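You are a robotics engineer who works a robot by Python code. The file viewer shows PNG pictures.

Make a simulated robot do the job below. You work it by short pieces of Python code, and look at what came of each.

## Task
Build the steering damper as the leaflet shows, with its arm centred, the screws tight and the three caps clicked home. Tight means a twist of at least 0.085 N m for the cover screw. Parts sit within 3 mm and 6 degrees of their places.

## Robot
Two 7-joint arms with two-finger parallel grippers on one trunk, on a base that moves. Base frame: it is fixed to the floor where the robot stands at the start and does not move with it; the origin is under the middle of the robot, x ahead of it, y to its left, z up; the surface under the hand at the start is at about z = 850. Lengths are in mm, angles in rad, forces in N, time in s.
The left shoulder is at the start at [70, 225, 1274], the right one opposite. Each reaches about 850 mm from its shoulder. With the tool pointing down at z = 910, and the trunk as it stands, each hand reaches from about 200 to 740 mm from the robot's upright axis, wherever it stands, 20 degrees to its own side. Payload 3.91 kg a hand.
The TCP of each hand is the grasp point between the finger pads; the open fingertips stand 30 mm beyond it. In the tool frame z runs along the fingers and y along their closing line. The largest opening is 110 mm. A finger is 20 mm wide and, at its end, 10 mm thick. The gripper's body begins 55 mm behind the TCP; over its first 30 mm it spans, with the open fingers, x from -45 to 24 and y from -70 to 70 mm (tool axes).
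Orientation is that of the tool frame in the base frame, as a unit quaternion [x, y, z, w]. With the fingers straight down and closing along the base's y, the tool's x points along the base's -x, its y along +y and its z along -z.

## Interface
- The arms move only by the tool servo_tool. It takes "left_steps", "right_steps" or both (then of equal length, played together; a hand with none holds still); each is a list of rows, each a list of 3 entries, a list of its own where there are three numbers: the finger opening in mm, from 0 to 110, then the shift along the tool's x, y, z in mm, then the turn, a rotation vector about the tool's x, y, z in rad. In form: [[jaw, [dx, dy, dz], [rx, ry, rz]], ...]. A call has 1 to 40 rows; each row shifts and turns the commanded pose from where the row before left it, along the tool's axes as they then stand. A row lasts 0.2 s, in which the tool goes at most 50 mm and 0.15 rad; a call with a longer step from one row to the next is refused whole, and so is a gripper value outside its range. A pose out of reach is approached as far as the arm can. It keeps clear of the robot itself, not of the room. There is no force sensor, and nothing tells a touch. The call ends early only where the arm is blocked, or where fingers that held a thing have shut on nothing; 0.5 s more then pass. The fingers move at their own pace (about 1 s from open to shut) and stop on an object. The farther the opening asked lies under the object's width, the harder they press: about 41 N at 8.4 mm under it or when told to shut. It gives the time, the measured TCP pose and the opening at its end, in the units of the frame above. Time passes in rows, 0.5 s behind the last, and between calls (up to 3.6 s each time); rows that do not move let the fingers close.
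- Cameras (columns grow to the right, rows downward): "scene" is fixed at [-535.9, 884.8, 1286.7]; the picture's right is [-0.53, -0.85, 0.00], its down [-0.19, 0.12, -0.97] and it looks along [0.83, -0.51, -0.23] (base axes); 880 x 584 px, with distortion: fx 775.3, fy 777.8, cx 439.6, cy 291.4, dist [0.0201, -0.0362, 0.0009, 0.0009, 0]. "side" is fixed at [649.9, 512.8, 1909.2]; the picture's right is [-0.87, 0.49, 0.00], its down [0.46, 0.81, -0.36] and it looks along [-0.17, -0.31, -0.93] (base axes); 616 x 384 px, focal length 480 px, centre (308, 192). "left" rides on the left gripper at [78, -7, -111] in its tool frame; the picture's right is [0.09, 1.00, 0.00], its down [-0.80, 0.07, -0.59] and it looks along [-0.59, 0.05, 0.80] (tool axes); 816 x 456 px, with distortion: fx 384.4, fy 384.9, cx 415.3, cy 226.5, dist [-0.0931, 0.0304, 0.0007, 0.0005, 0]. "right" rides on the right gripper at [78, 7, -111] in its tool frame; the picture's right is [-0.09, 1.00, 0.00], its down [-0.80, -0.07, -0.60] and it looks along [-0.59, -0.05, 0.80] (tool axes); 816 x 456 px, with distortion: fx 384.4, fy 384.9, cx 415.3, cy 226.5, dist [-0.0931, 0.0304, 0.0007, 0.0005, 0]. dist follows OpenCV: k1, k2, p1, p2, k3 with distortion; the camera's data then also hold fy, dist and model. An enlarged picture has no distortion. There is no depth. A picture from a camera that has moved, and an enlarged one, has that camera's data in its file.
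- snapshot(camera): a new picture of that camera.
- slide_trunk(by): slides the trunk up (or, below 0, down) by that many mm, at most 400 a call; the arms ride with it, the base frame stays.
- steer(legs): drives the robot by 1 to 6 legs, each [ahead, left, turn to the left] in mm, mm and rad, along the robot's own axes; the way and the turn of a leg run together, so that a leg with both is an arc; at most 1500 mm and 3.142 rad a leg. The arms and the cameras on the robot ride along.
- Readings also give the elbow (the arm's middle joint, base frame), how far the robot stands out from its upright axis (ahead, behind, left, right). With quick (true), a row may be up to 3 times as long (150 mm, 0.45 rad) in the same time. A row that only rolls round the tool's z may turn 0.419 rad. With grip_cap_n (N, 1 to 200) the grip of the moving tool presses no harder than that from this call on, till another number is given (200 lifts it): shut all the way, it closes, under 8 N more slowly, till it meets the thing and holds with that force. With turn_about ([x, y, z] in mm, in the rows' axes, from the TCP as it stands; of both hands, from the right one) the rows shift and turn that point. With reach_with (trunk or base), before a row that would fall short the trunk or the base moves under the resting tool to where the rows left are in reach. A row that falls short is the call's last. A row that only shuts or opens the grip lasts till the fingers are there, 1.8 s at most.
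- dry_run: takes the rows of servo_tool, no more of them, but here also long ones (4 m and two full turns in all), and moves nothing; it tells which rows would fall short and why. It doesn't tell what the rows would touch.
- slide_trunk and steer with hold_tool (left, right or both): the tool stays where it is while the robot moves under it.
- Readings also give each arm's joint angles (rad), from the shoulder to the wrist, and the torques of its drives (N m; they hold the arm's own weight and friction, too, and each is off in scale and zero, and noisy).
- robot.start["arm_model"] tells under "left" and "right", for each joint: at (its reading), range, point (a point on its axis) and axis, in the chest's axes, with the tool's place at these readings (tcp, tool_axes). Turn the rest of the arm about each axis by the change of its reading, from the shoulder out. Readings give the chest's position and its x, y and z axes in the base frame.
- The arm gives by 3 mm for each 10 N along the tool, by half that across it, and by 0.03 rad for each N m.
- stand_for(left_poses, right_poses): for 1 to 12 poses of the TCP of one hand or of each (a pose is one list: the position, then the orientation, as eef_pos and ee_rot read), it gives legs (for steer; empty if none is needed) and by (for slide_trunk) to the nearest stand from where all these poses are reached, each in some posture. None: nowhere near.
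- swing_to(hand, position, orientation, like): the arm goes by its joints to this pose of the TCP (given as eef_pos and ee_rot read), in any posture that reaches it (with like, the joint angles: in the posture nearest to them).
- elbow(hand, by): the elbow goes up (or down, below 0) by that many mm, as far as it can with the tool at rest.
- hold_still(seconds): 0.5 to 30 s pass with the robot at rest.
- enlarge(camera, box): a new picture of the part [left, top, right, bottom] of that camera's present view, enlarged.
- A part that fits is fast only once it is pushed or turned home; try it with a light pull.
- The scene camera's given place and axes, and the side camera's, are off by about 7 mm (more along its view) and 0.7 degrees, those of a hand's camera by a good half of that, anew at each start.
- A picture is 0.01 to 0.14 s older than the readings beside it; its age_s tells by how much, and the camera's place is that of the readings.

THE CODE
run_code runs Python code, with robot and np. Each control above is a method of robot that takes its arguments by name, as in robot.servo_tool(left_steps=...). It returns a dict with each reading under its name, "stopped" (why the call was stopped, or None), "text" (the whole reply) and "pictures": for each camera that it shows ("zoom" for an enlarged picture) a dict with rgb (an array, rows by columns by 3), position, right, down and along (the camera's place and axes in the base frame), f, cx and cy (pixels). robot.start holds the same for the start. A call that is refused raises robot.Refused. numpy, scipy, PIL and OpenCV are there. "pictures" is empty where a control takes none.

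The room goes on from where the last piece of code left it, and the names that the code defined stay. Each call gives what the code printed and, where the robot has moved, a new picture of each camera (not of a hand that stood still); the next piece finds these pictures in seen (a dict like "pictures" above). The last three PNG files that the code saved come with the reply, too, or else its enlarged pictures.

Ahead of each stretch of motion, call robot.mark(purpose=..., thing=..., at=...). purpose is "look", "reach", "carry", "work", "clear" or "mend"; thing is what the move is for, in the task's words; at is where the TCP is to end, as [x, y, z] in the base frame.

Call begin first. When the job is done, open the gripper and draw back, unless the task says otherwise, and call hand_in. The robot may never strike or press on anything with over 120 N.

Request:
begin()

```text
The code runs in /workdir/runs/start0.
t: 0.0
left_eef_pos: [324.3, 395.5, 1114.1]
left_ee_rot: [0.001, 1.0, -0.001, -0.001]
left_gripper_width: 110.0
left_joint angles: [0.269, 2.155, -0.195, 2.258, -1.274, 0.497, 2.196]
left_joint torques: [4.26, 6.74, 4.12, -5.43, -0.06, 0.0, -0.03]
left_elbow: [45.3, 480.0, 1435.8]
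right_eef_pos: [441.7, 54.5, 1211.4]
right_ee_rot: [0.0, 1.0, -0.001, 0.0]
right_gripper_width: 109.9
right_joint angles: [2.606, -0.056, -2.18, 1.592, -0.843, 1.018, -3.002]
right_joint torques: [11.92, 6.49, 3.54, -7.14, 0.0, 0.02, 0.06]
right_elbow: [233.1, -192.7, 1523.9]
trunk travel left (down, up): [-769.0, 171.0]
robot x, y, heading: [-0.6, 0.5, 0.001]
stands out: [485.0, 265.0, 560.0, 285.0]
chest position: [2.7, 2.8, 1272.0]
chest axes: [[1.0, 0.0, -0.0029], [0.0, 1.0, -0.0021], [0.0029, 0.0021, 1.0]]
at 0 s; pictures: scene, right, left, side
```

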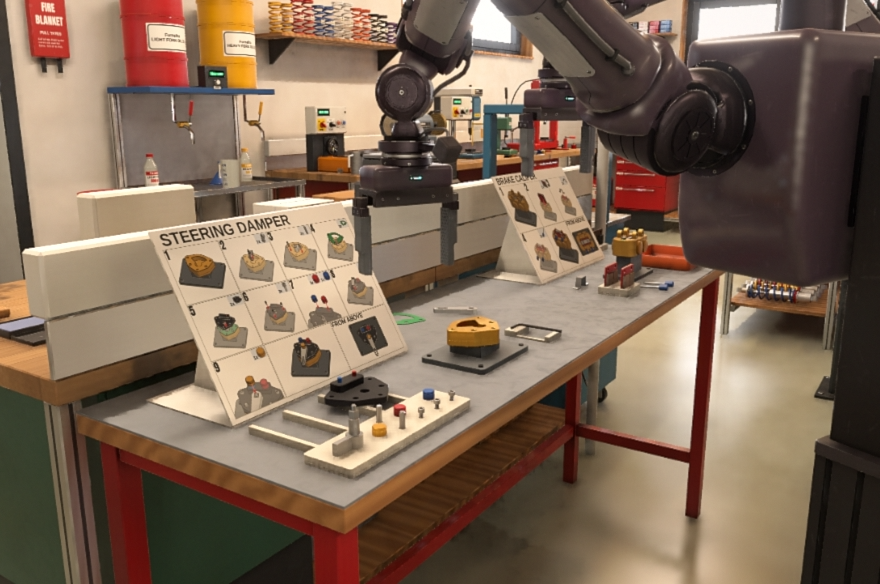

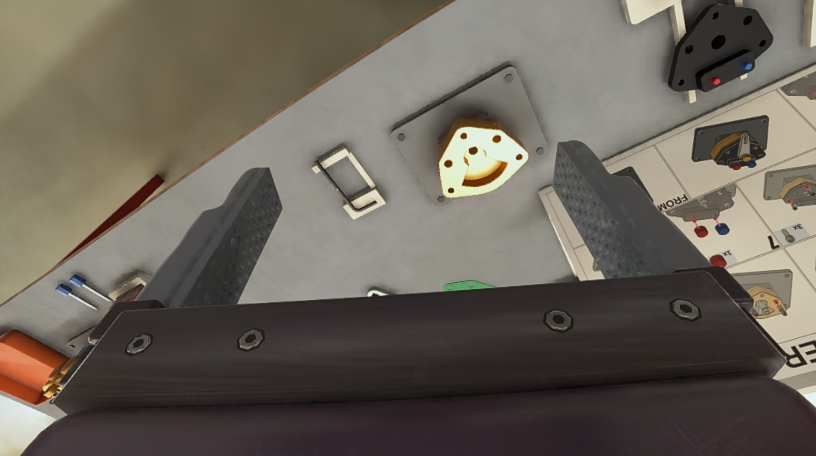

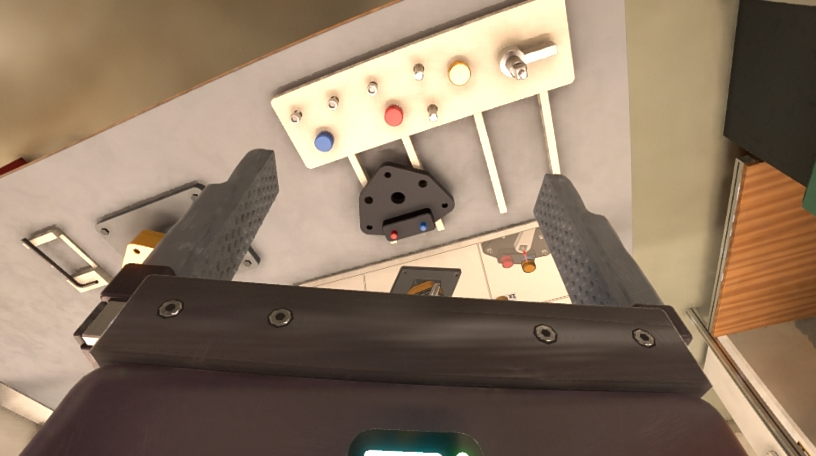

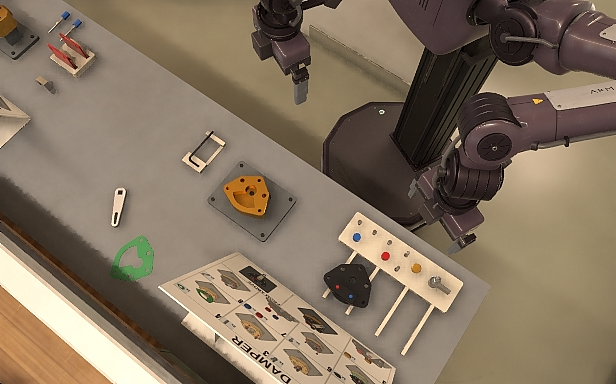

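```python
from PIL import Image
import cv2
def zoom(cam, box, name=None):
    r = robot.enlarge(camera=cam, box=box)
    p = r['pictures']['zoom']
    if name: Image.fromarray(p['rgb']).save(name)
    return p
p=zoom('scene',[140,190,420,430],'a.png')
print(p['rgb'].shape, {k:v for k,v in p.items() if k!='rgb'})
print(robot.start.keys())
print(robot.start['arm_model'])
```

```text
(580, 880, 3) {'position': array([-535.9,  884.8, 1286.7]), 'right': array([-0.5278, -0.8494,  0.    ]), 'down': array([-0.1911,  0.1188, -0.9744]), 'along': array([ 0.8276, -0.5143, -0.225 ]), 'f': 1881.4, 'cx': 826.8, 'cy': 245.2, 'age_s': 0.029}
dict_keys(['stopped', 'text', 't', 'left_eef_pos', 'left_ee_rot', 'left_gripper_width', 'left_joint angles', 'left_joint torques', 'left_elbow', 'right_eef_pos', 'right_ee_rot', 'right_gripper_width', 'right_joint angles', 'right_joint torques', 'right_elbow', 'trunk travel left (down, up)', 'robot x, y, heading', 'stands out', 'chest position', 'chest axes', 'pictures', 'arm_model'])
{'left': {'at': [0.26965, 2.15548, -0.1953, 2.25758, -1.27426, 0.4969, 2.1951], 'range': [[-1.15192, 2.96706], [-0.40143, 2.56563], [-2.56563, 2.56563], [0.03491, 2.51327], [-1.46608, 1.46608], [-2.00713, 2.00713], [-3.00197, 3.00197]], 'point': [[66.3, 152.3, 0.7], [66.3, 222.3, 0.9], [52.9, 297.3, 48.8], [41.5, 474.3, 163.0], [296.4, 361.6, 100.1], [317.6, 390.8, 34.4], [317.8, 391.0, -20.6]], 'axis': [[0.0, -1.0, -0.0021], [0.9631, -0.0006, 0.2692], [0.1486, -0.8328, -0.5333], [0.0332, 0.5432, -0.839], [-0.5118, -0.7117, -0.4811], [-0.8113, 0.5847, -0.0019], [-0.0045, -0.003, 1.0]], 'slides': [False, False, False, False, False, False, False], 'tcp': [318.4, 391.4, -155.6], 'tool_axes': [[-1.0, 0.0001, -0.0045], [0.0001, 1.0, 0.003], [0.0045, 0.003, -1.0]]}, 'right':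 {'at': [2.60578, -0.05585, -2.17922, 1.59104, -0.84264, 1.01718, -3.00266], 'range': [[-1.15192, 2.96706], [-0.40143, 2.56563], [-2.56563, 2.56563], [0.03491, 2.51327], [-1.46608, 1.46608], [-2.00713, 2.00713], [-3.00197, 3.00197]], 'point': [[66.3, -157.7, 0.1], [66.3, -227.7, -0.1], [111.9, -222.8, 77.3], [227.8, -195.1, 251.4], [368.9, 39.7, 170.0], [432.3, 48.6, 130.9], [432.5, 48.8, 75.9]], 'axis': [[0.0, -1.0, -0.0021], [0.8614, 0.0011, -0.508], [0.5072, 0.054, 0.8601], [-0.723, 0.5698, 0.3906], [0.5166, 0.0705, 0.8533], [-0.1387, 0.9903, 0.0021], [0.0048, 0.0028, -1.0]], 'slides': [False, False, False, False, False, False, False], 'tcp': [433.2, 49.2, -59.1], 'tool_axes': [[-1.0, -0.0002, -0.0048], [-0.0002, 1.0, 0.0028], [0.0048, 0.0028, -1.0]]}}
at 0 s; pictures: a.png
```

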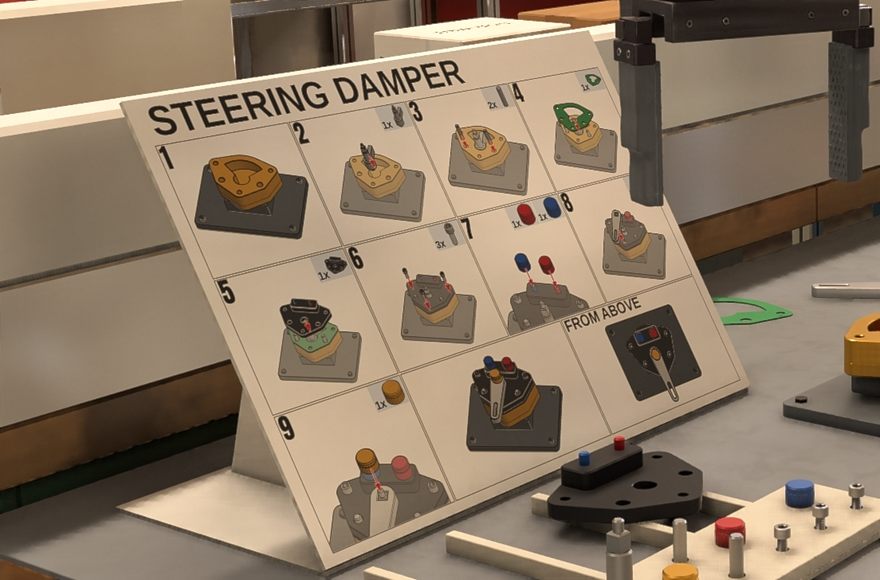

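```python
p=zoom('scene',[160,225,290,315],'a.png')
p=zoom('scene',[260,210,390,300],'b.png')
p=zoom('scene',[185,275,315,365],'c.png')
```

```text
at 0 s; pictures: a.png, b.png, c.png
```

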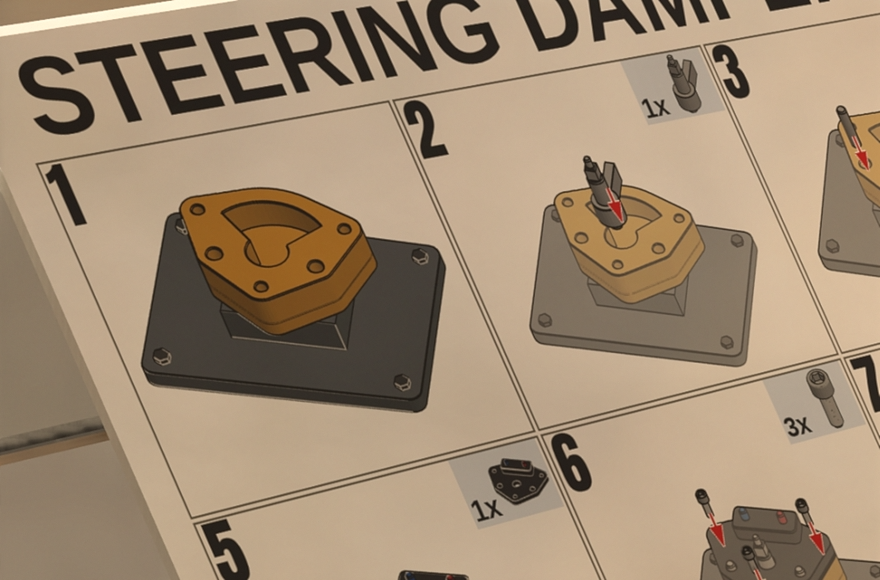

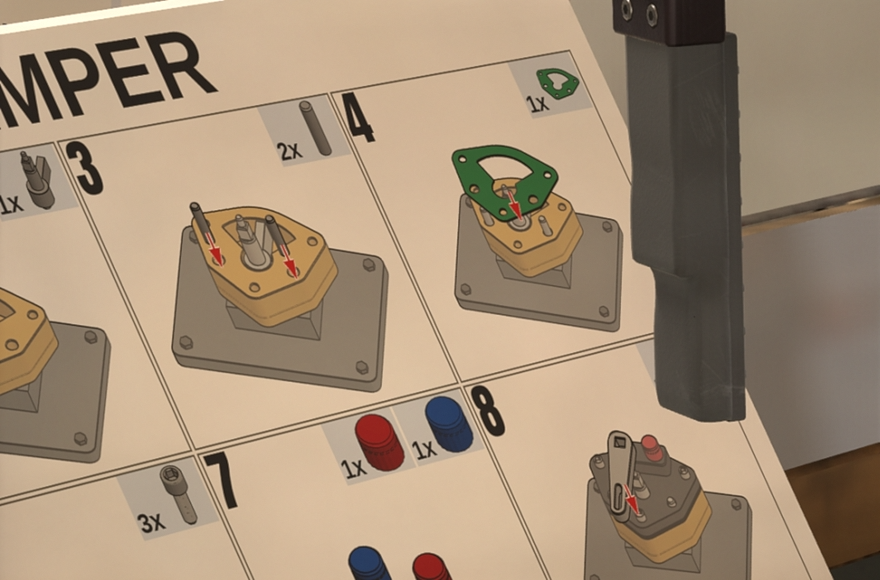

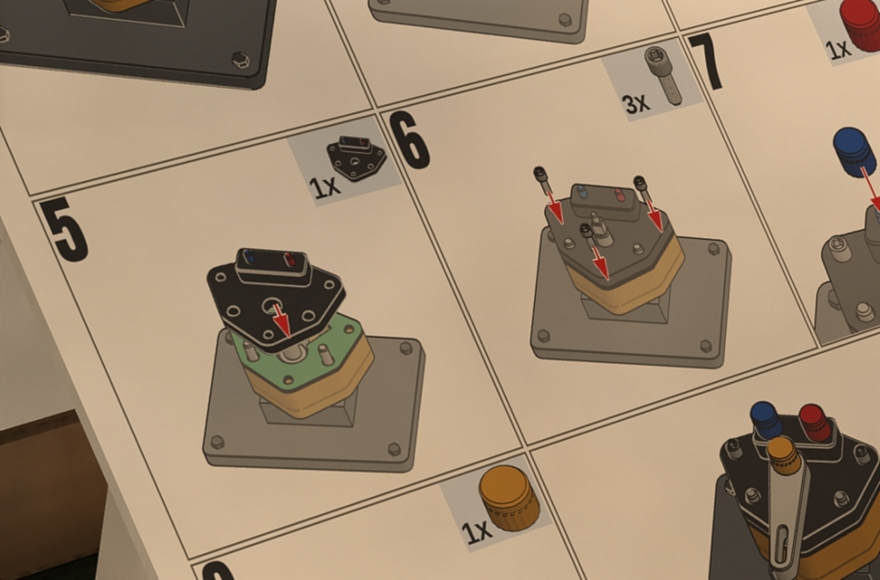

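```python
p=zoom('scene',[280,255,400,335],'a.png')
p=zoom('scene',[200,335,320,425],'b.png')
p=zoom('scene',[280,305,410,390],'c.png')
```

```text
at 0 s; pictures: a.png, b.png, c.png
```

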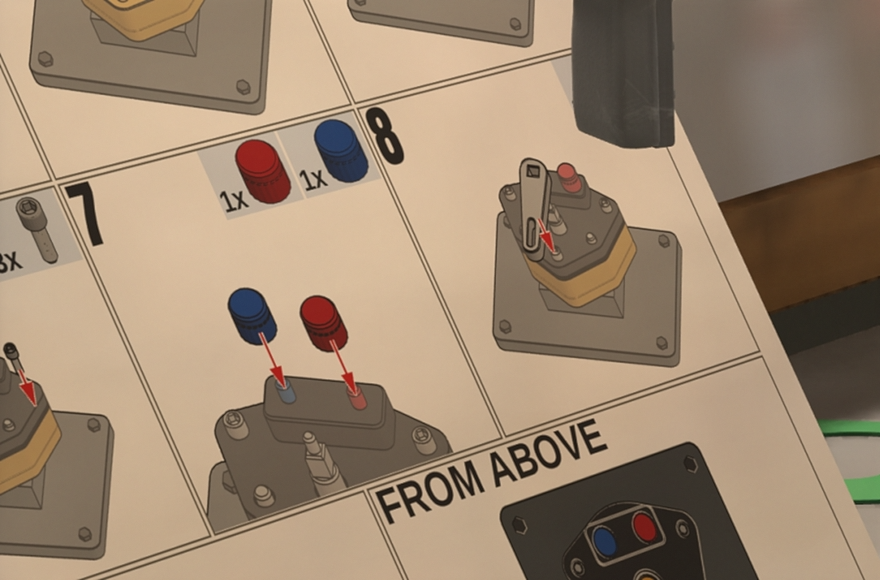

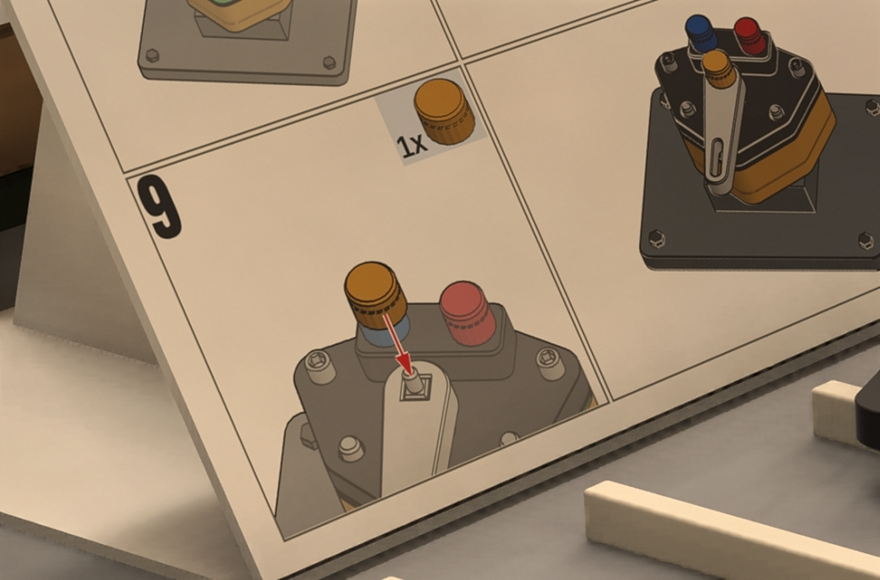

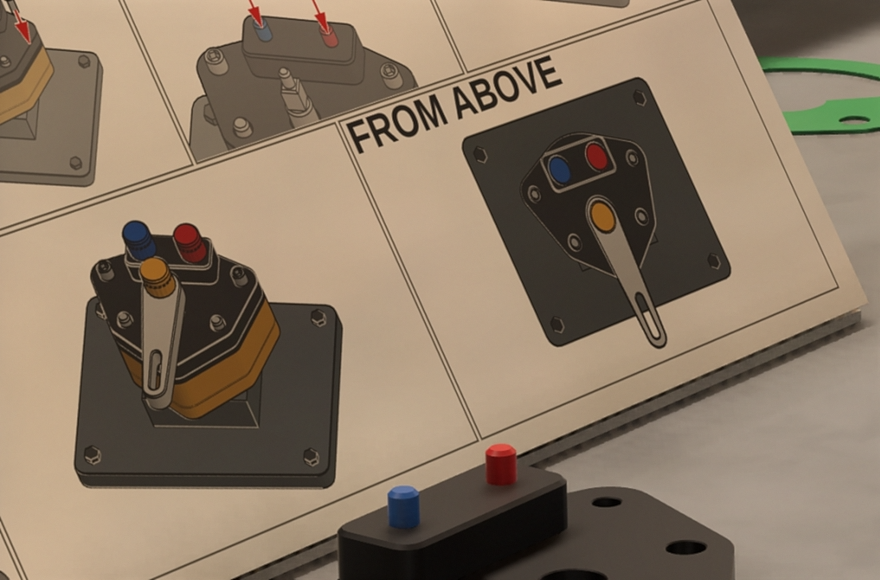

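```python
Z={}
Z['s_tray']=zoom('scene',[300,360,480,480],'a.png')
Z['s_body']=zoom('scene',[410,290,570,390],'b.png')
Z['l_tray']=zoom('left',[260,0,600,250],'c.png')
```

```text
at 0 s; pictures: a.png, b.png, c.png
```

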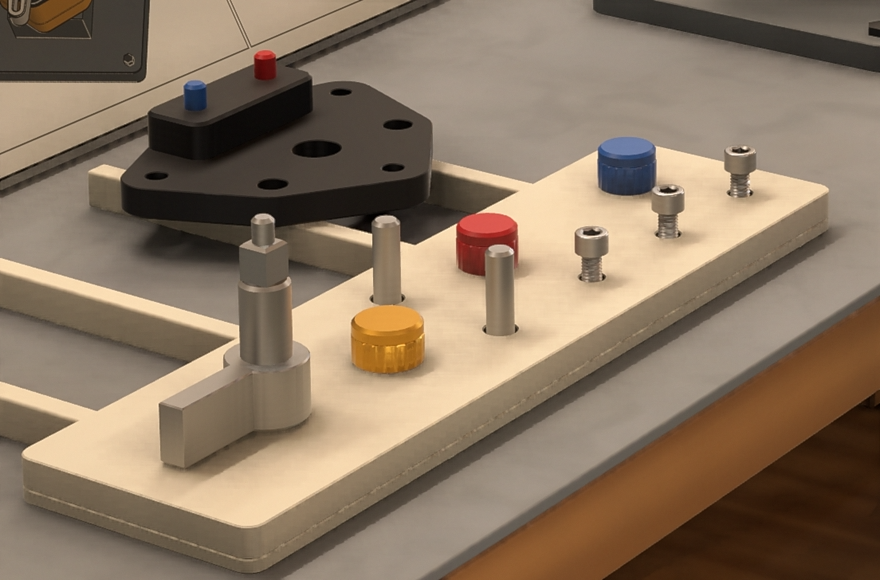

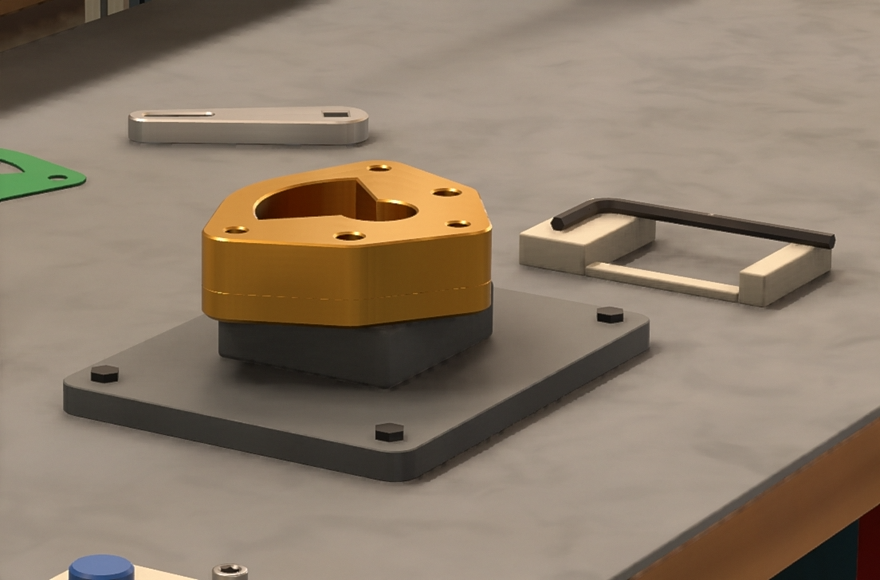

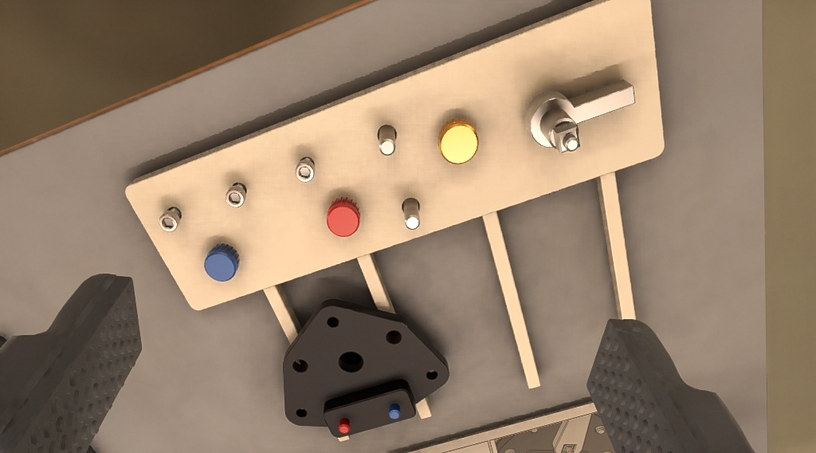

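```python
Z['r_body']=zoom('right',[380,50,580,220],'a.png')
Z['r_key']=zoom('right',[290,130,410,230],'b.png')
Z['d_all']=zoom('side',[90,120,310,300],'c.png')
```

```text
at 0 s; pictures: a.png, b.png, c.png
```

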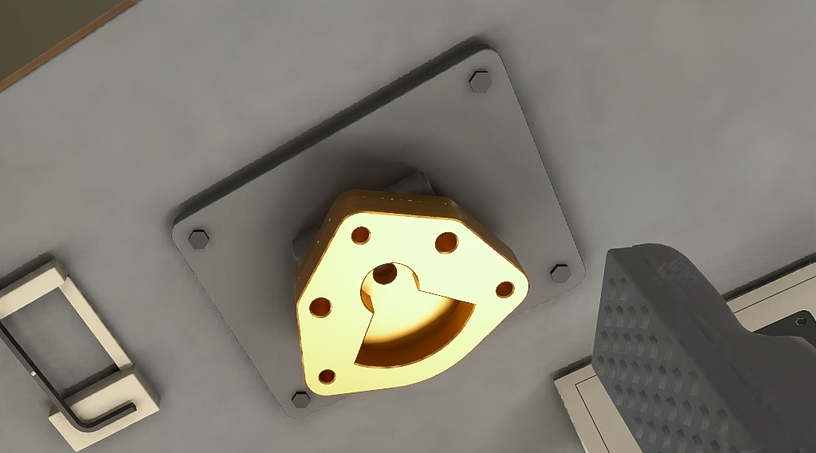

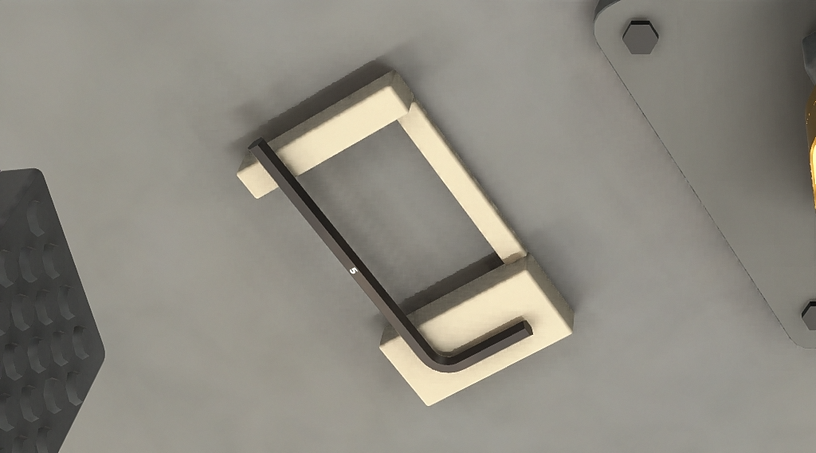

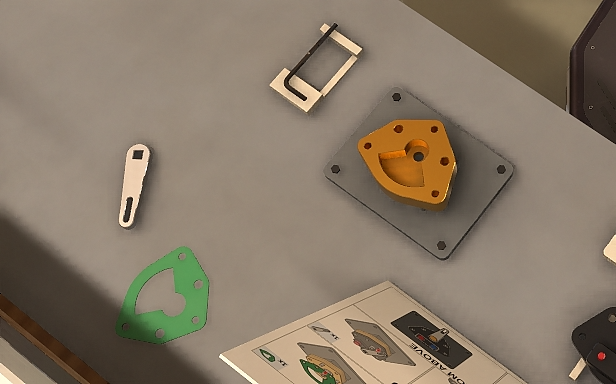

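```python
from scipy.spatial.transform import Rotation as Rot
np.set_printoptions(precision=2, suppress=True, linewidth=160)
def camR(p): return np.array([p['right'],p['down'],p['along']],float).T
def ray(p,uv):
    u,v=uv
    if p.get('dist') is not None:
        K=np.array([[p['f'],0,p['cx']],[0,p.get('fy',p['f']),p['cy']],[0,0,1.]])
        x,y=cv2.undistortPoints(np.array([[[u,v]]],float),K,np.array(p['dist'],float))[0,0]
    else:
        x,y=(u-p['cx'])/p['f'],(v-p['cy'])/p['f']
    d=camR(p)@np.array([x,y,1.]); return np.array(p['position'],float),d/np.linalg.norm(d)
def onz(p,uv,z):
    o,d=ray(p,uv); return o+d*(z-o[2])/d[2]
def tri(*obs):
    A=np.zeros((3,3));b=np.zeros(3);rs=[]
    for p,uv in obs:
        o,d=ray(p,uv);M=np.eye(3)-np.outer(d,d);A+=M;b+=M@o;rs.append((o,M))
    X=np.linalg.solve(A,b);return X,np.array([np.linalg.norm(M@(X-o)) for o,M in rs])
for k,p in robot.start['pictures'].items(): print(k,{a:b for a,b in p.items() if a!='rgb'})
for k,p in Z.items(): print(k,p['rgb'].shape,p['f'],p['cx'],p['cy'])
# housing holes
for n,a,b,c in [('front',(458,224),(360,235),(434,129)),('dowL',(350,236),(446,242),(444,161)),('dowR',(447,191),(320,307),(398,128)),('scrL',(236,230),(505,289),(435,193)),('scrR',(379,168),(327,376),(367,145))]:
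    print(n,tri((Z['s_body'],a),(Z['r_body'],b),(Z['d_all'],c)))
for n,a,b in [('blue',(627,146),(221,265)),('red',(487,223),(343,219)),('gold',(388,318),(459,144)),('s1',(740,150),(168,221)),('s2',(668,189),(235,196)),('s3',(591,231),(305,171)),('d1',(499,248),(387,146)),('d2',(386,219),(412,222)),('vane',(263,216),(572,144)),('cblue',(195,84),(394,413)),('cred',(265,54),(344,428)),('chole',(317,148),(351,361))]:
    print(n,tri((Z['s_tray'],a),(Z['l_tray'],b)))
Z['s_gask']=zoom('scene',[380,280,490,350],'a.png')
Z['d_gask']=zoom('side',[90,220,190,290],'b.png')
Z['d_arm']=zoom('side',[80,175,170,235],'c.png')
```

```text
scene {'position': array([-535.9,  884.8, 1286.7]), 'right': array([-0.53, -0.85,  0.  ]), 'down': array([-0.19,  0.12, -0.97]), 'along': array([ 0.83, -0.51, -0.23]), 'f': 775.3, 'cx': 439.6, 'cy': 291.4, 'fy': 777.8, 'dist': array([ 0.02, -0.04,  0.  ,  0.  ,  0.  ]), 'model': 'radial', 'age_s': 0.029}
right {'position': array([ 362. ,   61.2, 1323.5]), 'right': array([ 0.09,  1.  , -0.  ]), 'down': array([ 0.8 , -0.07,  0.59]), 'along': array([ 0.59, -0.05, -0.8 ]), 'f': 384.4, 'cx': 415.3, 'cy': 226.5, 'fy': 384.9, 'dist': array([-0.09,  0.03,  0.  ,  0.  ,  0.  ]), 'model': 'radial', 'age_s': 0.034}
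left {'position': array([ 246.5,  387.3, 1224.5]), 'right': array([-0.09,  1.  , -0.  ]), 'down': array([0.8 , 0.07, 0.59]), 'along': array([ 0.59,  0.05, -0.8 ]), 'f': 384.4, 'cx': 415.3, 'cy': 226.5, 'fy': 384.9, 'dist': array([-0.09,  0.03,  0.  ,  0.  ,  0.  ]), 'model': 'radial', 'age_s': 0.031}
side {'position': array([ 649.9,  512.8, 1909.2]), 'right': array([-0.87,  0.49,  0.  ]), 'down': array([ 0.46,  0.81, -0.36]), 'along': array([-0.17, -0.31, -0.93]), 'f': 480.3, 'cx': 308.0, 'cy': 192.0, 'age_s': 0.042}
s_tray (580, 880, 3) 3767.8 680.9 -332.0
s_body (580, 880, 3) 4267.4 162.7 23.8
l_tray (453, 816, 3) 665.3 380.9 411.2
r_body (453, 816, 3) 988.2 235.2 469.3
r_key (453, 816, 3) 1714.6 703.8 436.8
d_all (384, 616, 3) 1024.6 538.4 153.6
front (array([544.12, 101.41, 910.86]), array([2.  , 2.51, 2.75]))
dowL (array([551.22, 138.97, 910.74]), array([2.01, 2.54, 2.56]))
dowR (array([577.01,  82.32, 911.79]), array([1.79, 2.17, 2.5 ]))
scrL (array([575.96, 166.32, 911.26]), array([1.63, 2.08, 1.91]))
scrR (array([614.1 ,  84.04, 911.8 ]), array([1.52, 1.79, 2.03]))
blue (array([408.76, 314.49, 879.85]), array([2.48, 2.48]))
red (array([377.73, 380.73, 878.16]), array([2.93, 2.93]))
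gold (array([334.65, 436.39, 875.93]), array([2.56, 2.56]))
s1 (array([385.34, 288.1 , 881.  ]), array([2.36, 2.36]))
s2 (array([369.11, 324.02, 880.59]), array([2.49, 2.49]))
s3 (array([353.54, 359.9 , 879.71]), array([2.57, 2.57]))
d1 (array([335.54, 400.23, 888.8 ]), array([2.82, 2.82]))
d2 (array([372.43, 416.75, 888.35]), array([2.9, 2.9]))
vane (array([319.68, 480.35, 919.52]), array([2.87, 2.87]))
cblue (array([494.24, 419.84, 892.61]), array([3.75, 3.75]))
cred (array([507.99, 389.24, 893.25]), array([3.45, 3.45]))
chole (array([469.53, 390.52, 874.05]), array([3.18, 3.18]))
at 0 s; pictures: a.png, b.png, c.png
```

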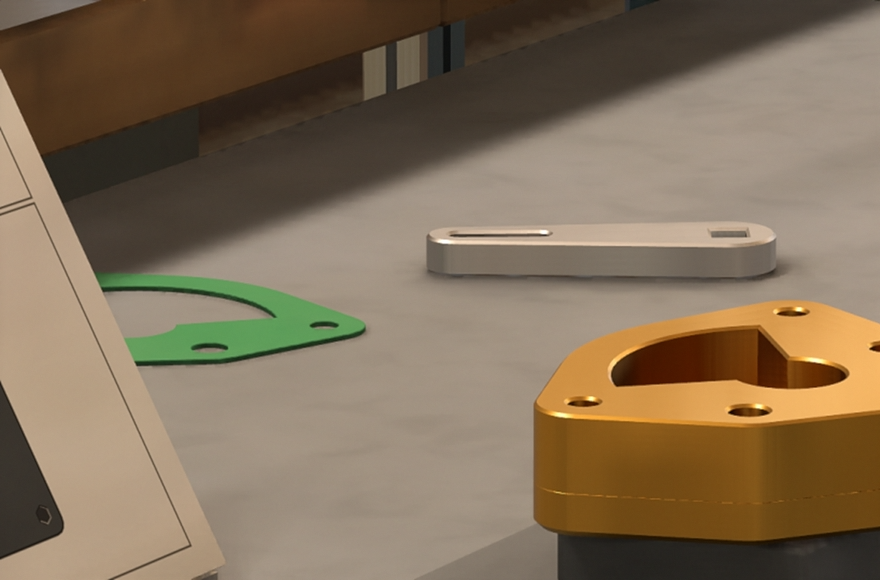

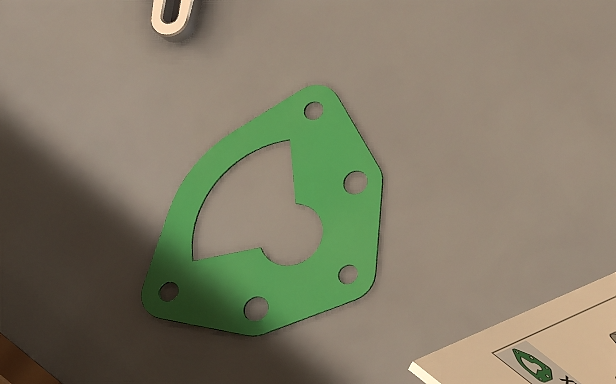

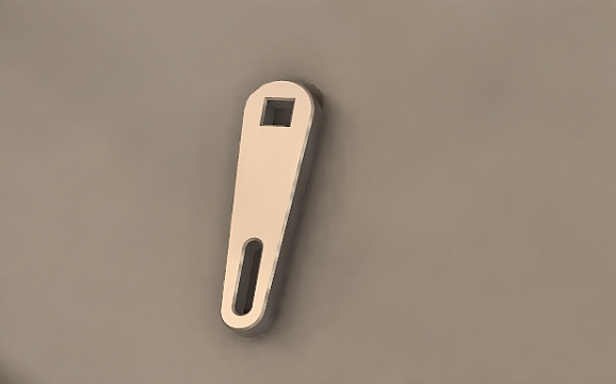

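```python
S=robot.start['pictures']
for n,uv in [('g_scrA',(313,110)),('g_dowA',(355,182)),('g_front',(348,274)),('g_dowB',(256,308)),('g_scrB',(169,291))]:
    print(n,onz(Z['d_gask'],uv,851))
print(tri((Z['s_gask'],(323,324)),(Z['d_gask'],(313,110))),tri((Z['s_gask'],(209,347)),(Z['d_gask'],(355,182))))
print('arm sq',tri((Z['s_gask'],(729,232)),(Z['d_arm'],(277,111))),'slot',tri((Z['s_gask'],(499,233)),(Z['d_arm'],(247,277))))
print('key short end',tri((Z['s_body'],(557,224)),(Z['r_key'],(531,328))),'long end',tri((Z['s_body'],(832,241)),(Z['r_key'],(255,144))))
print('leaflet corners')
for a,b in [((148,231),(394,368)),((341,201),(159,287)),((407,351),(238,251)),((232,429),(396,366))]:
    print(tri((S['scene'],a),(S['side'],b)))
print('edge',onz(S['side'],(490,285),850),onz(S['side'],(70,0),850),onz(S['side'],(430,383),850))
print('plate',[onz(Z['d_all'],uv,860) for uv in [(396,85),(516,168),(445,262),(322,172)]])
Z['l_f']=zoom('left',[100,120,680,340],'a.png')
Z['l_vane']=zoom('left',[470,20,590,100],'b.png')
Z['s_vane']=zoom('scene',[315,390,405,465],'c.png')
```

```text
g_scrA [840.2   77.63 851.  ]
g_dowA [836.86 114.42 851.  ]
g_front [854.07 148.33 851.  ]
g_dowB [891.7  142.97 851.  ]
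g_scrB [919.72 119.28 851.  ]
(array([838.57,  79.71, 858.2 ]), array([0.9, 0.9])) (array([835.33, 116.22, 857.92]), array([0.83, 0.83]))
arm sq (array([835.  , -47.33, 866.93]), array([1.48, 1.48])) slot (array([867.68,   6.85, 866.94]), array([1.38, 1.38]))
key short end (array([648.84, -19.37, 869.89]), array([0.43, 0.43])) long end (array([579.1 , -89.76, 869.81]), array([1.18, 1.18]))
leaflet corners
(array([ 540.91,  620.2 , 1128.64]), array([52.19, 52.19]))
(array([ 795.09,  276.49, 1124.3 ]), array([1.35, 1.35]))
(array([659.79, 211.54, 857.81]), array([0.99, 0.99]))
(array([484.12, 590.85, 853.08]), array([3.47, 3.47]))
edge [211.05 548.67 850.  ] [ 748.52 -661.17  850.  ] [439.9  649.44 850.  ]
plate [array([552.99,  14.7 , 860.  ]), array([483.53, 167.81, 860.  ]), array([599.68, 223.28, 860.  ]), array([669.68,  68.23, 860.  ])]
at 0 s; pictures: a.png, b.png, c.png
```

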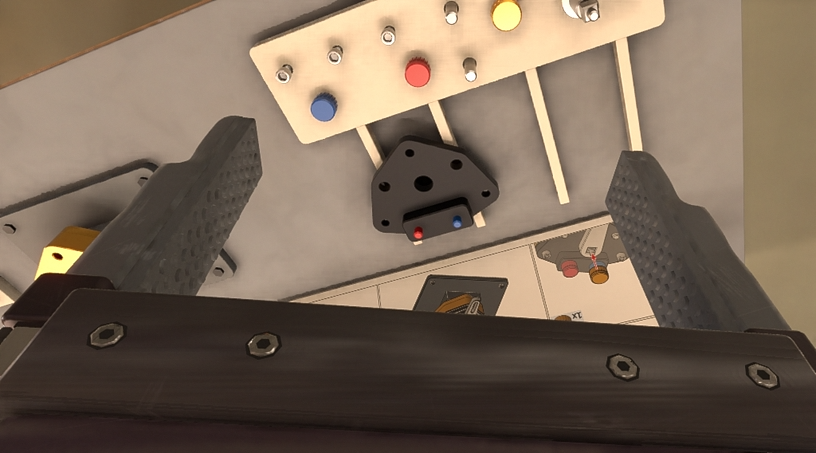

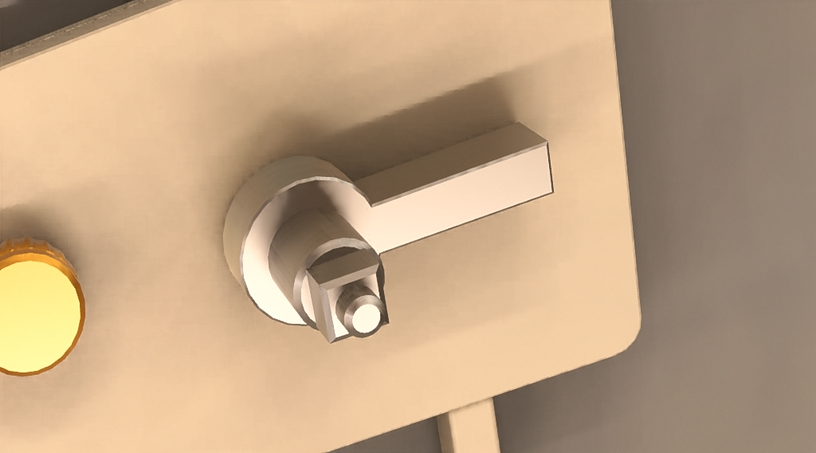

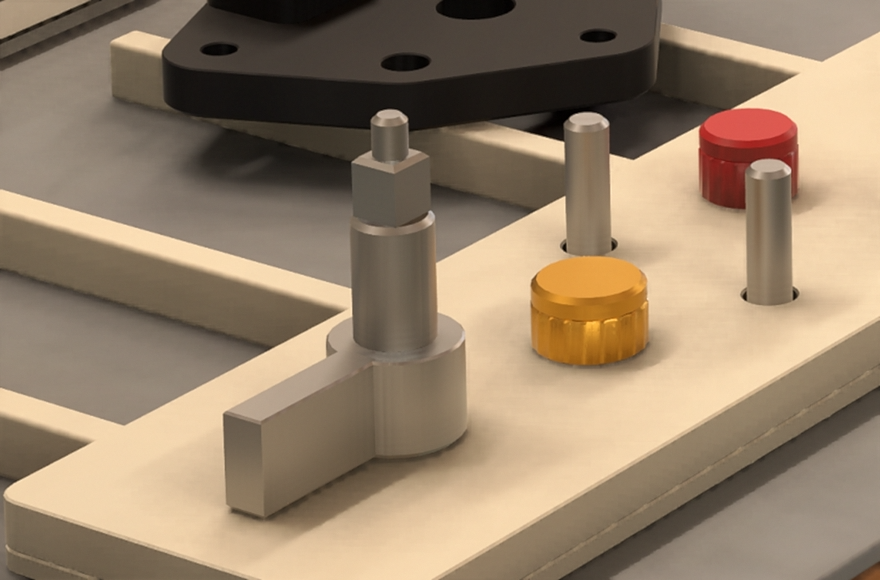

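```python
Z['s_f']=zoom('scene',[335,185,475,280],'a.png')
Z['l_f1']=zoom('left',[180,135,315,235],'b.png')
Z['l_f2']=zoom('left',[500,160,635,260],'c.png')
```

```text
at 0 s; pictures: a.png, b.png, c.png
```

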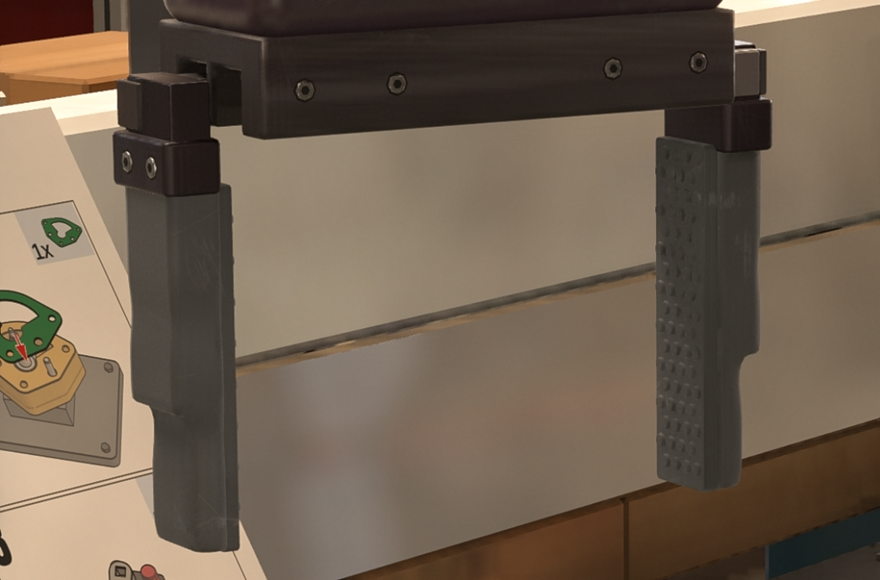

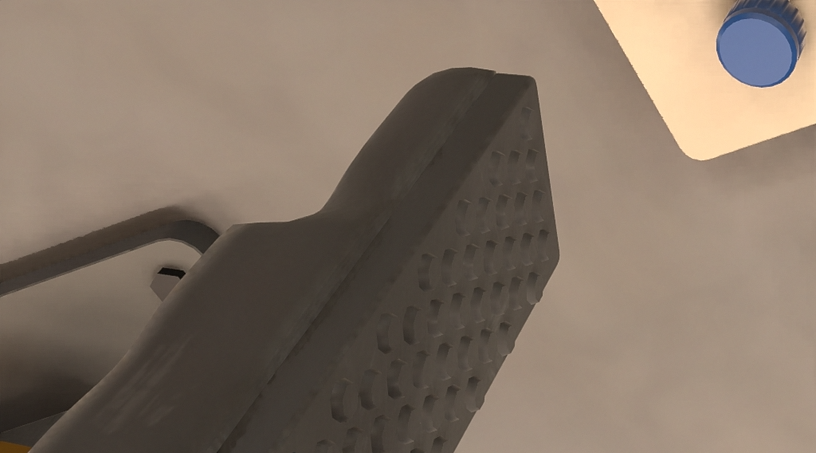

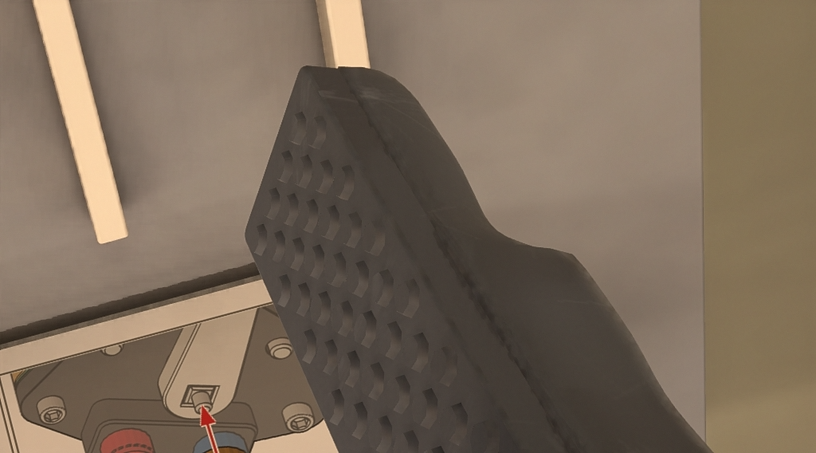

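```python
def pose(r,h): return np.array(r[h+'_eef_pos'],float),Rot.from_quat(r[h+'_ee_rot']).as_matrix()
def proj(p,X):
    X=np.atleast_2d(X);c=(X-p['position'])@camR(p);x=c[:,0]/c[:,2];y=c[:,1]/c[:,2]
    if p.get('dist') is not None:
        k1,k2,p1,p2,k3=p['dist'];r2=x*x+y*y;s=1+k1*r2+k2*r2*r2
        x,y=x*s+2*p1*x*y+p2*(r2+2*x*x),y*s+p1*(r2+2*y*y)+2*p2*x*y
    return np.c_[p['f']*x+p['cx'],p.get('fy',p['f'])*y+p['cy']]
np.set_printoptions(precision=4)
r=robot.enlarge(camera='left',box=[180,135,315,235]);print(r['text']);print(r.keys())
print(repr(robot.start['left_eef_pos']),repr(robot.start['left_ee_rot']),Z['l_f1']['position'],Z['l_f1']['right'],S['left']['position'],S['left']['right'])
for h in ['left','right']:
    t,R=pose(robot.start,h);print(h,R.T@(S[h]['position']-t),'\n',(R.T@camR(S[h])).T)
t,R=pose(robot.start,'left')
print(proj(Z['l_f1'],[t+R@[10,-55,30],t+R@[-10,-55,30]]))
print(proj(Z['l_f2'],[t+R@[10,55,30],t+R@[-10,55,30]]))
Z['r_f1']=zoom('right',[190,150,325,250],'a.png')
Z['r_f2']=zoom('right',[510,125,645,225],'b.png')
Z['r_f']=zoom('right',[100,120,720,380],'c.png')
t,R=pose(robot.start,'right')
print(proj(Z['r_f1'],[t+R@[10,-55,30],t+R@[-10,-55,30]]))
print(proj(Z['r_f2'],[t+R@[10,55,30],t+R@[-10,55,30]]))
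np.set_printoptions(precision=2)
```

```text
4.36 times; it has an f, cx and cy of its own
dict_keys(['stopped', 'text', '4.36 times; it has an f, cx and cy of its own', 'pictures'])
[324.3, 395.5, 1114.1] [0.001, 1.0, -0.001, -0.001] [ 246.5  387.3 1224.5] [-0.0875  0.9961 -0.0003] [ 246.5  387.3 1224.5] [-0.0875  0.9961 -0.0003]
left [  78.0039   -8.5764 -110.2274] 
 [[ 0.0895  0.9959 -0.0015]
 [-0.8003  0.0709 -0.5955]
 [-0.593   0.0546  0.8033]]
right [  79.7       6.4758 -112.1132] 
 [[-0.0881  0.9961  0.0001]
 [-0.8015 -0.0708 -0.5938]
 [-0.5915 -0.0525  0.8046]]
[[576.2353  53.908 ]
 [600.5286 245.6221]]
[[338.6186  35.995 ]
 [277.2044 215.5304]]
[[533.7819  90.5606]
 [591.7095 266.6579]]
[[277.7211 109.0295]
 [252.7987 297.1773]]
at 0 s; pictures: a.png, b.png, c.png
```

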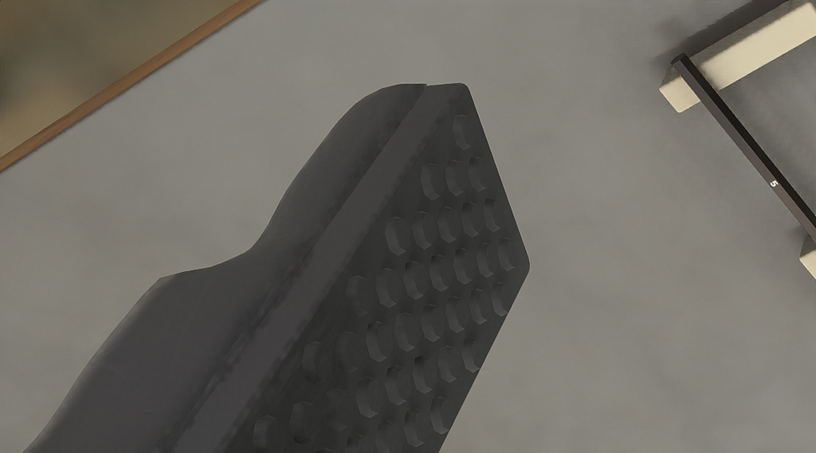

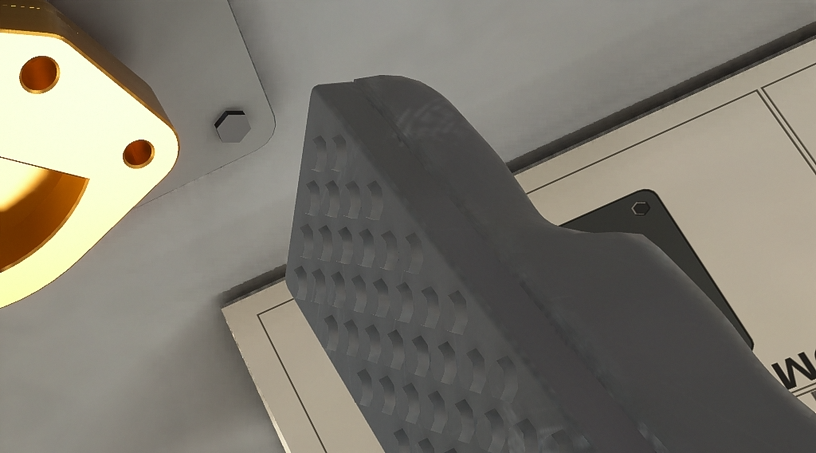

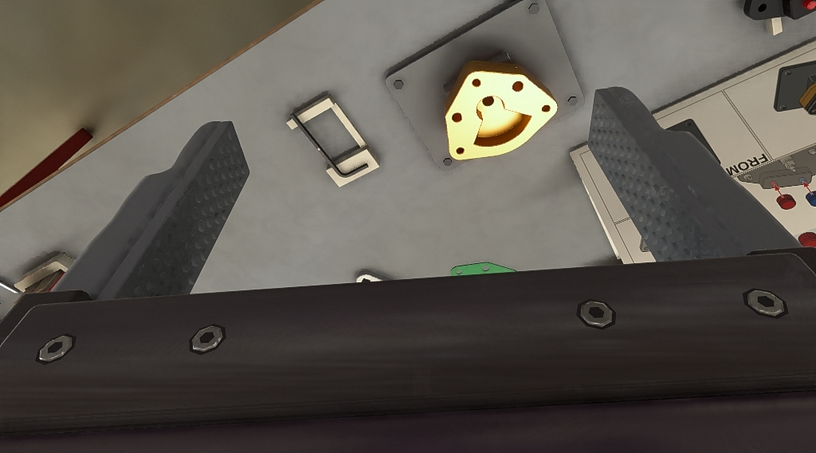

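```python
from scipy.optimize import least_squares
AM=robot.start['arm_model']
def fk(h,q):
    m=AM[h];R=np.eye(3);t=np.zeros(3);pts=[]
    for i in range(7):
        a=np.array(m['axis'][i]);a=a/np.linalg.norm(a);p=np.array(m['point'][i])
        Ri=Rot.from_rotvec(a*(q[i]-m['at'][i])).as_matrix()
        pts.append(R@p+t)
        t=t+R@(p-Ri@p);R=R@Ri
    return R@np.array(m['tcp'])+t,R@np.array(m['tool_axes']).T,np.array(pts)
def Rz(d): return Rot.from_euler('z',d,degrees=True).as_matrix()
R0=np.diag([-1.,1,-1])
def ik(h,p,R,q0,w=0.5):
    lo,hi=np.array(AM[h]['range']).T
    def f(q):
        t,Rr,_=fk(h,q);return np.r_[t-p,200*Rot.from_matrix(Rr@R.T).as_rotvec(),w*(q-q0)]
    s=least_squares(f,np.clip(q0,lo+1e-3,hi-1e-3),bounds=(lo,hi),max_nfev=60);return s.x,np.linalg.norm(s.fun[:6])
TA=24.0
def B(u,v,z): return Rz(TA)@np.array([u,v,z],float)
def T(p): return Rz(-TA)@np.array(p,float)
def test(su,sv,hd,dz,h,L):
    q=np.array(AM[h]['at'])
    for n,u,v,z,yaw in L:
        p=Rz(-hd)@np.array([u-su,v-sv,z-1272-dz]);R=Rz(yaw-hd)@R0
        q,e=ik(h,p,R,q);print('  ',h,n,yaw,q,round(e,1),'elbow',fk(h,q)[2][3].round())
LL=[('vane',487,309,925,0),('vane',487,309,925,90),('hous',560,-128,950,0),('hous',560,-128,950,-90),('hous',560,-128,950,-150),('hous',560,-128,950,-50),('hous',560,-128,950,45),('hous',560,-128,950,90),('cover',620,166,905,0),('scr',469,106,900,0)]
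LR=[('gask',842,-235,880,0),('gask',842,-235,880,-70),('arm',768,-364,880,35),('hous',560,-128,950,0),('hous',560,-128,950,90),('hous',560,-128,950,180),('hous',560,-128,950,90),('hous',560,-128,950,0),('hous',560,-128,950,-90),('hous',560,-128,950,-180)]
for st in [(120,-100,0,0),(120,-100,0,-100)]:
    print(st);test(*st,'left',LL);test(*st,'right',LR)
g=[np.array(x) for x in [(840.2,77.6,0),(919.7,119.3,0),(854.07,148.33,0)]]
d=(g[0]+g[1])/2-g[2];print('gasket dir',np.degrees(np.arctan2(d[1],d[0]))-TA)
d=np.array([867.68-835,6.85+47.33]);print('arm dir (sq->slot)',np.degrees(np.arctan2(d[1],d[0]))-TA)
zoom('side',[300,60,500,240],'a.png');zoom('scene',[330,250,880,584],'b.png')
```

```text
(120, -100, 0, 0)
   left vane 0 [ 0.36  1.4  -0.53  1.89 -1.47 -0.2   1.95] 0.0 elbow [105. 516. -50.]
   left vane 90 [-0.37  1.07  0.38  1.86 -1.47 -0.37  3.  ] 63.3 elbow [  33.  489. -135.]
   left hous 0 [ 1.48  0.14 -1.65  1.49 -1.47 -0.07  2.92] 0.0 elbow [365. 246. -26.]
   left hous -90 [ 1.65  0.12 -1.87  1.54 -1.29  0.09  1.42] 0.0 elbow [366. 238.  20.]
   left hous -150 [ 1.78  0.07 -2.03  1.57 -1.13  0.21  0.46] 0.0 elbow [362. 225.  56.]
   left hous -50 [ 1.61  0.12 -1.82  1.53 -1.33  0.06  2.1 ] 0.0 elbow [366. 240.   9.]
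   left hous 45 [ 0.89  0.29 -1.01  1.48 -1.47 -0.59  3.  ] 93.9 elbow [ 300.  291. -175.]
   left hous 90 [ 0.27 -0.18 -0.56  1.7  -0.   -2.01  2.16] 5.7 elbow [ 162.  158. -277.]
   left cover 0 [ 0.32 -0.16  0.38  1.64 -0.7  -1.98  0.33] 0.0 elbow [ 178.  183. -275.]
   left scr 0 [-0.19 -0.37  0.26  2.18 -0.78 -2.    0.39] 0.0 elbow [  32.  119. -279.]
   right gask 0 [ 1.66  0.05 -2.57  0.85 -0.48  0.52 -3.  ] 126.0 elbow [ 367. -232.   10.]
   right gask -70 [ 1.41 -0.12 -2.57  0.25 -0.8   0.78 -2.62] 40.5 elbow [ 356. -180.  -63.]
   right arm 35 [ 1.86  0.11 -2.57  1.57 -0.92 -0.22 -3.  ] 239.2 elbow [ 358. -249.   70.]
   right hous 0 [ 2.11 -0.   -2.45  1.77 -0.63  0.39 -3.  ] 0.0 elbow [ 331. -214.  142.]
   right hous 90 [ 1.91 -0.4  -2.41  2.34 -1.44 -0.88 -3.  ] 211.9 elbow [327. -98.  77.]
   right hous 180 [ 2.06 -0.4  -2.57  2.51 -1.47 -1.52 -3.  ] 372.0 elbow [ 314. -101.  114.]
   right hous 90 [ 1.91 -0.4  -2.41  2.34 -1.44 -0.88 -3.  ] 211.9 elbow [327. -98.  77.]
   right hous 0 [ 2.11 -0.   -2.45  1.77 -0.63  0.39 -3.  ] 0.0 elbow [ 331. -214.  142.]
   right hous -90 [ 1.94  0.14 -2.22  1.73 -0.93  0.28 -1.59] 0.0 elbow [ 349. -255.   98.]
   right hous -180 [ 1.78  0.24 -2.02  1.69 -1.16  0.15 -0.13] 0.0 elbow [ 358. -280.   52.]
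(120, -100, 0, -100)
   left vane 0 [-0.21  2.08 -0.07  2.07 -1.07  0.3   2.18] 0.0 elbow [115. 485. 139.]
   left vane 90 [ 1.87  1.68 -1.86  1.85 -1.47  0.16  3.  ] 90.2 elbow [ 56. 523.  -8.]
   left hous 0 [ 1.79  0.15 -1.7   1.58 -1.47  0.22  3.  ] 0.3 elbow [359. 247.  66.]
   left hous -90 [ 1.96  0.12 -1.9   1.63 -1.26  0.38  1.51] 0.0 elbow [346. 238. 111.]
   left hous -150 [ 2.1   0.07 -2.05  1.67 -1.08  0.48  0.54] 0.0 elbow [331. 226. 144.]
   left hous -50 [ 1.93  0.13 -1.86  1.62 -1.31  0.34  2.19] 0.0 elbow [349. 241. 101.]
   left hous 45 [ 1.94 -0.4  -2.45  0.8  -1.47  1.21  3.  ] 103.9 elbow [324.  93.  85.]
   left hous 90 [ 1.79 -0.31 -2.57  0.6  -1.47  1.46  3.  ] 205.0 elbow [345. 120.  46.]
   left cover 0 [ 2.22  0.63 -2.57  1.73 -0.93  0.42  2.55] 0.0 elbow [274. 390. 139.]
   left scr 0 [ 2.35  0.76 -2.52  2.32 -0.96  0.18  2.92] 0.0 elbow [237. 420. 149.]
   right gask 0 [ 1.88  0.08 -2.57  0.99 -0.52  0.61 -3.  ] 118.6 elbow [ 357. -240.   75.]
   right gask -70 [ 1.6  -0.12 -2.57  0.33 -0.97  0.89 -2.7 ] 31.2 elbow [ 363. -180.   -7.]
   right arm 35 [ 2.11  0.12 -2.57  1.72 -0.91 -0.09 -3.  ] 235.3 elbow [ 331. -254.  139.]
   right hous 0 [ 2.35  0.07 -2.36  1.84 -0.71  0.58 -3.  ] 0.0 elbow [ 290. -236.  201.]
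   right hous 90 [ 2.94 -0.4  -2.57  2.    0.29  0.71 -3.  ] 204.3 elbow [ 137. -101.  263.]
   right hous 180 [ 1.97 -0.36 -2.57  1.02  1.47  2.01 -3.  ] 253.5 elbow [ 327. -111.   93.]
   right hous 90 [ 1.76 -0.15 -2.57  0.73  1.47  2.01 -2.72] 120.1 elbow [ 359. -173.   39.]
   right hous 0 [ 1.76 -0.15 -2.57  0.73  1.47  2.01 -1.15] 120.1 elbow [ 359. -173.   39.]
   right hous -90 [ 1.76 -0.15 -2.57  0.73  1.47  2.01  0.42] 120.1 elbow [ 359. -173.   39.]
   right hous -180 [ 1.76 -0.15 -2.57  0.73  1.47  2.01  1.99] 120.1 elbow [ 359. -173.   39.]
gasket dir -86.57767385277727
arm dir (sq->slot) 34.90268711422059
at 0 s; pictures: a.png, b.png
```

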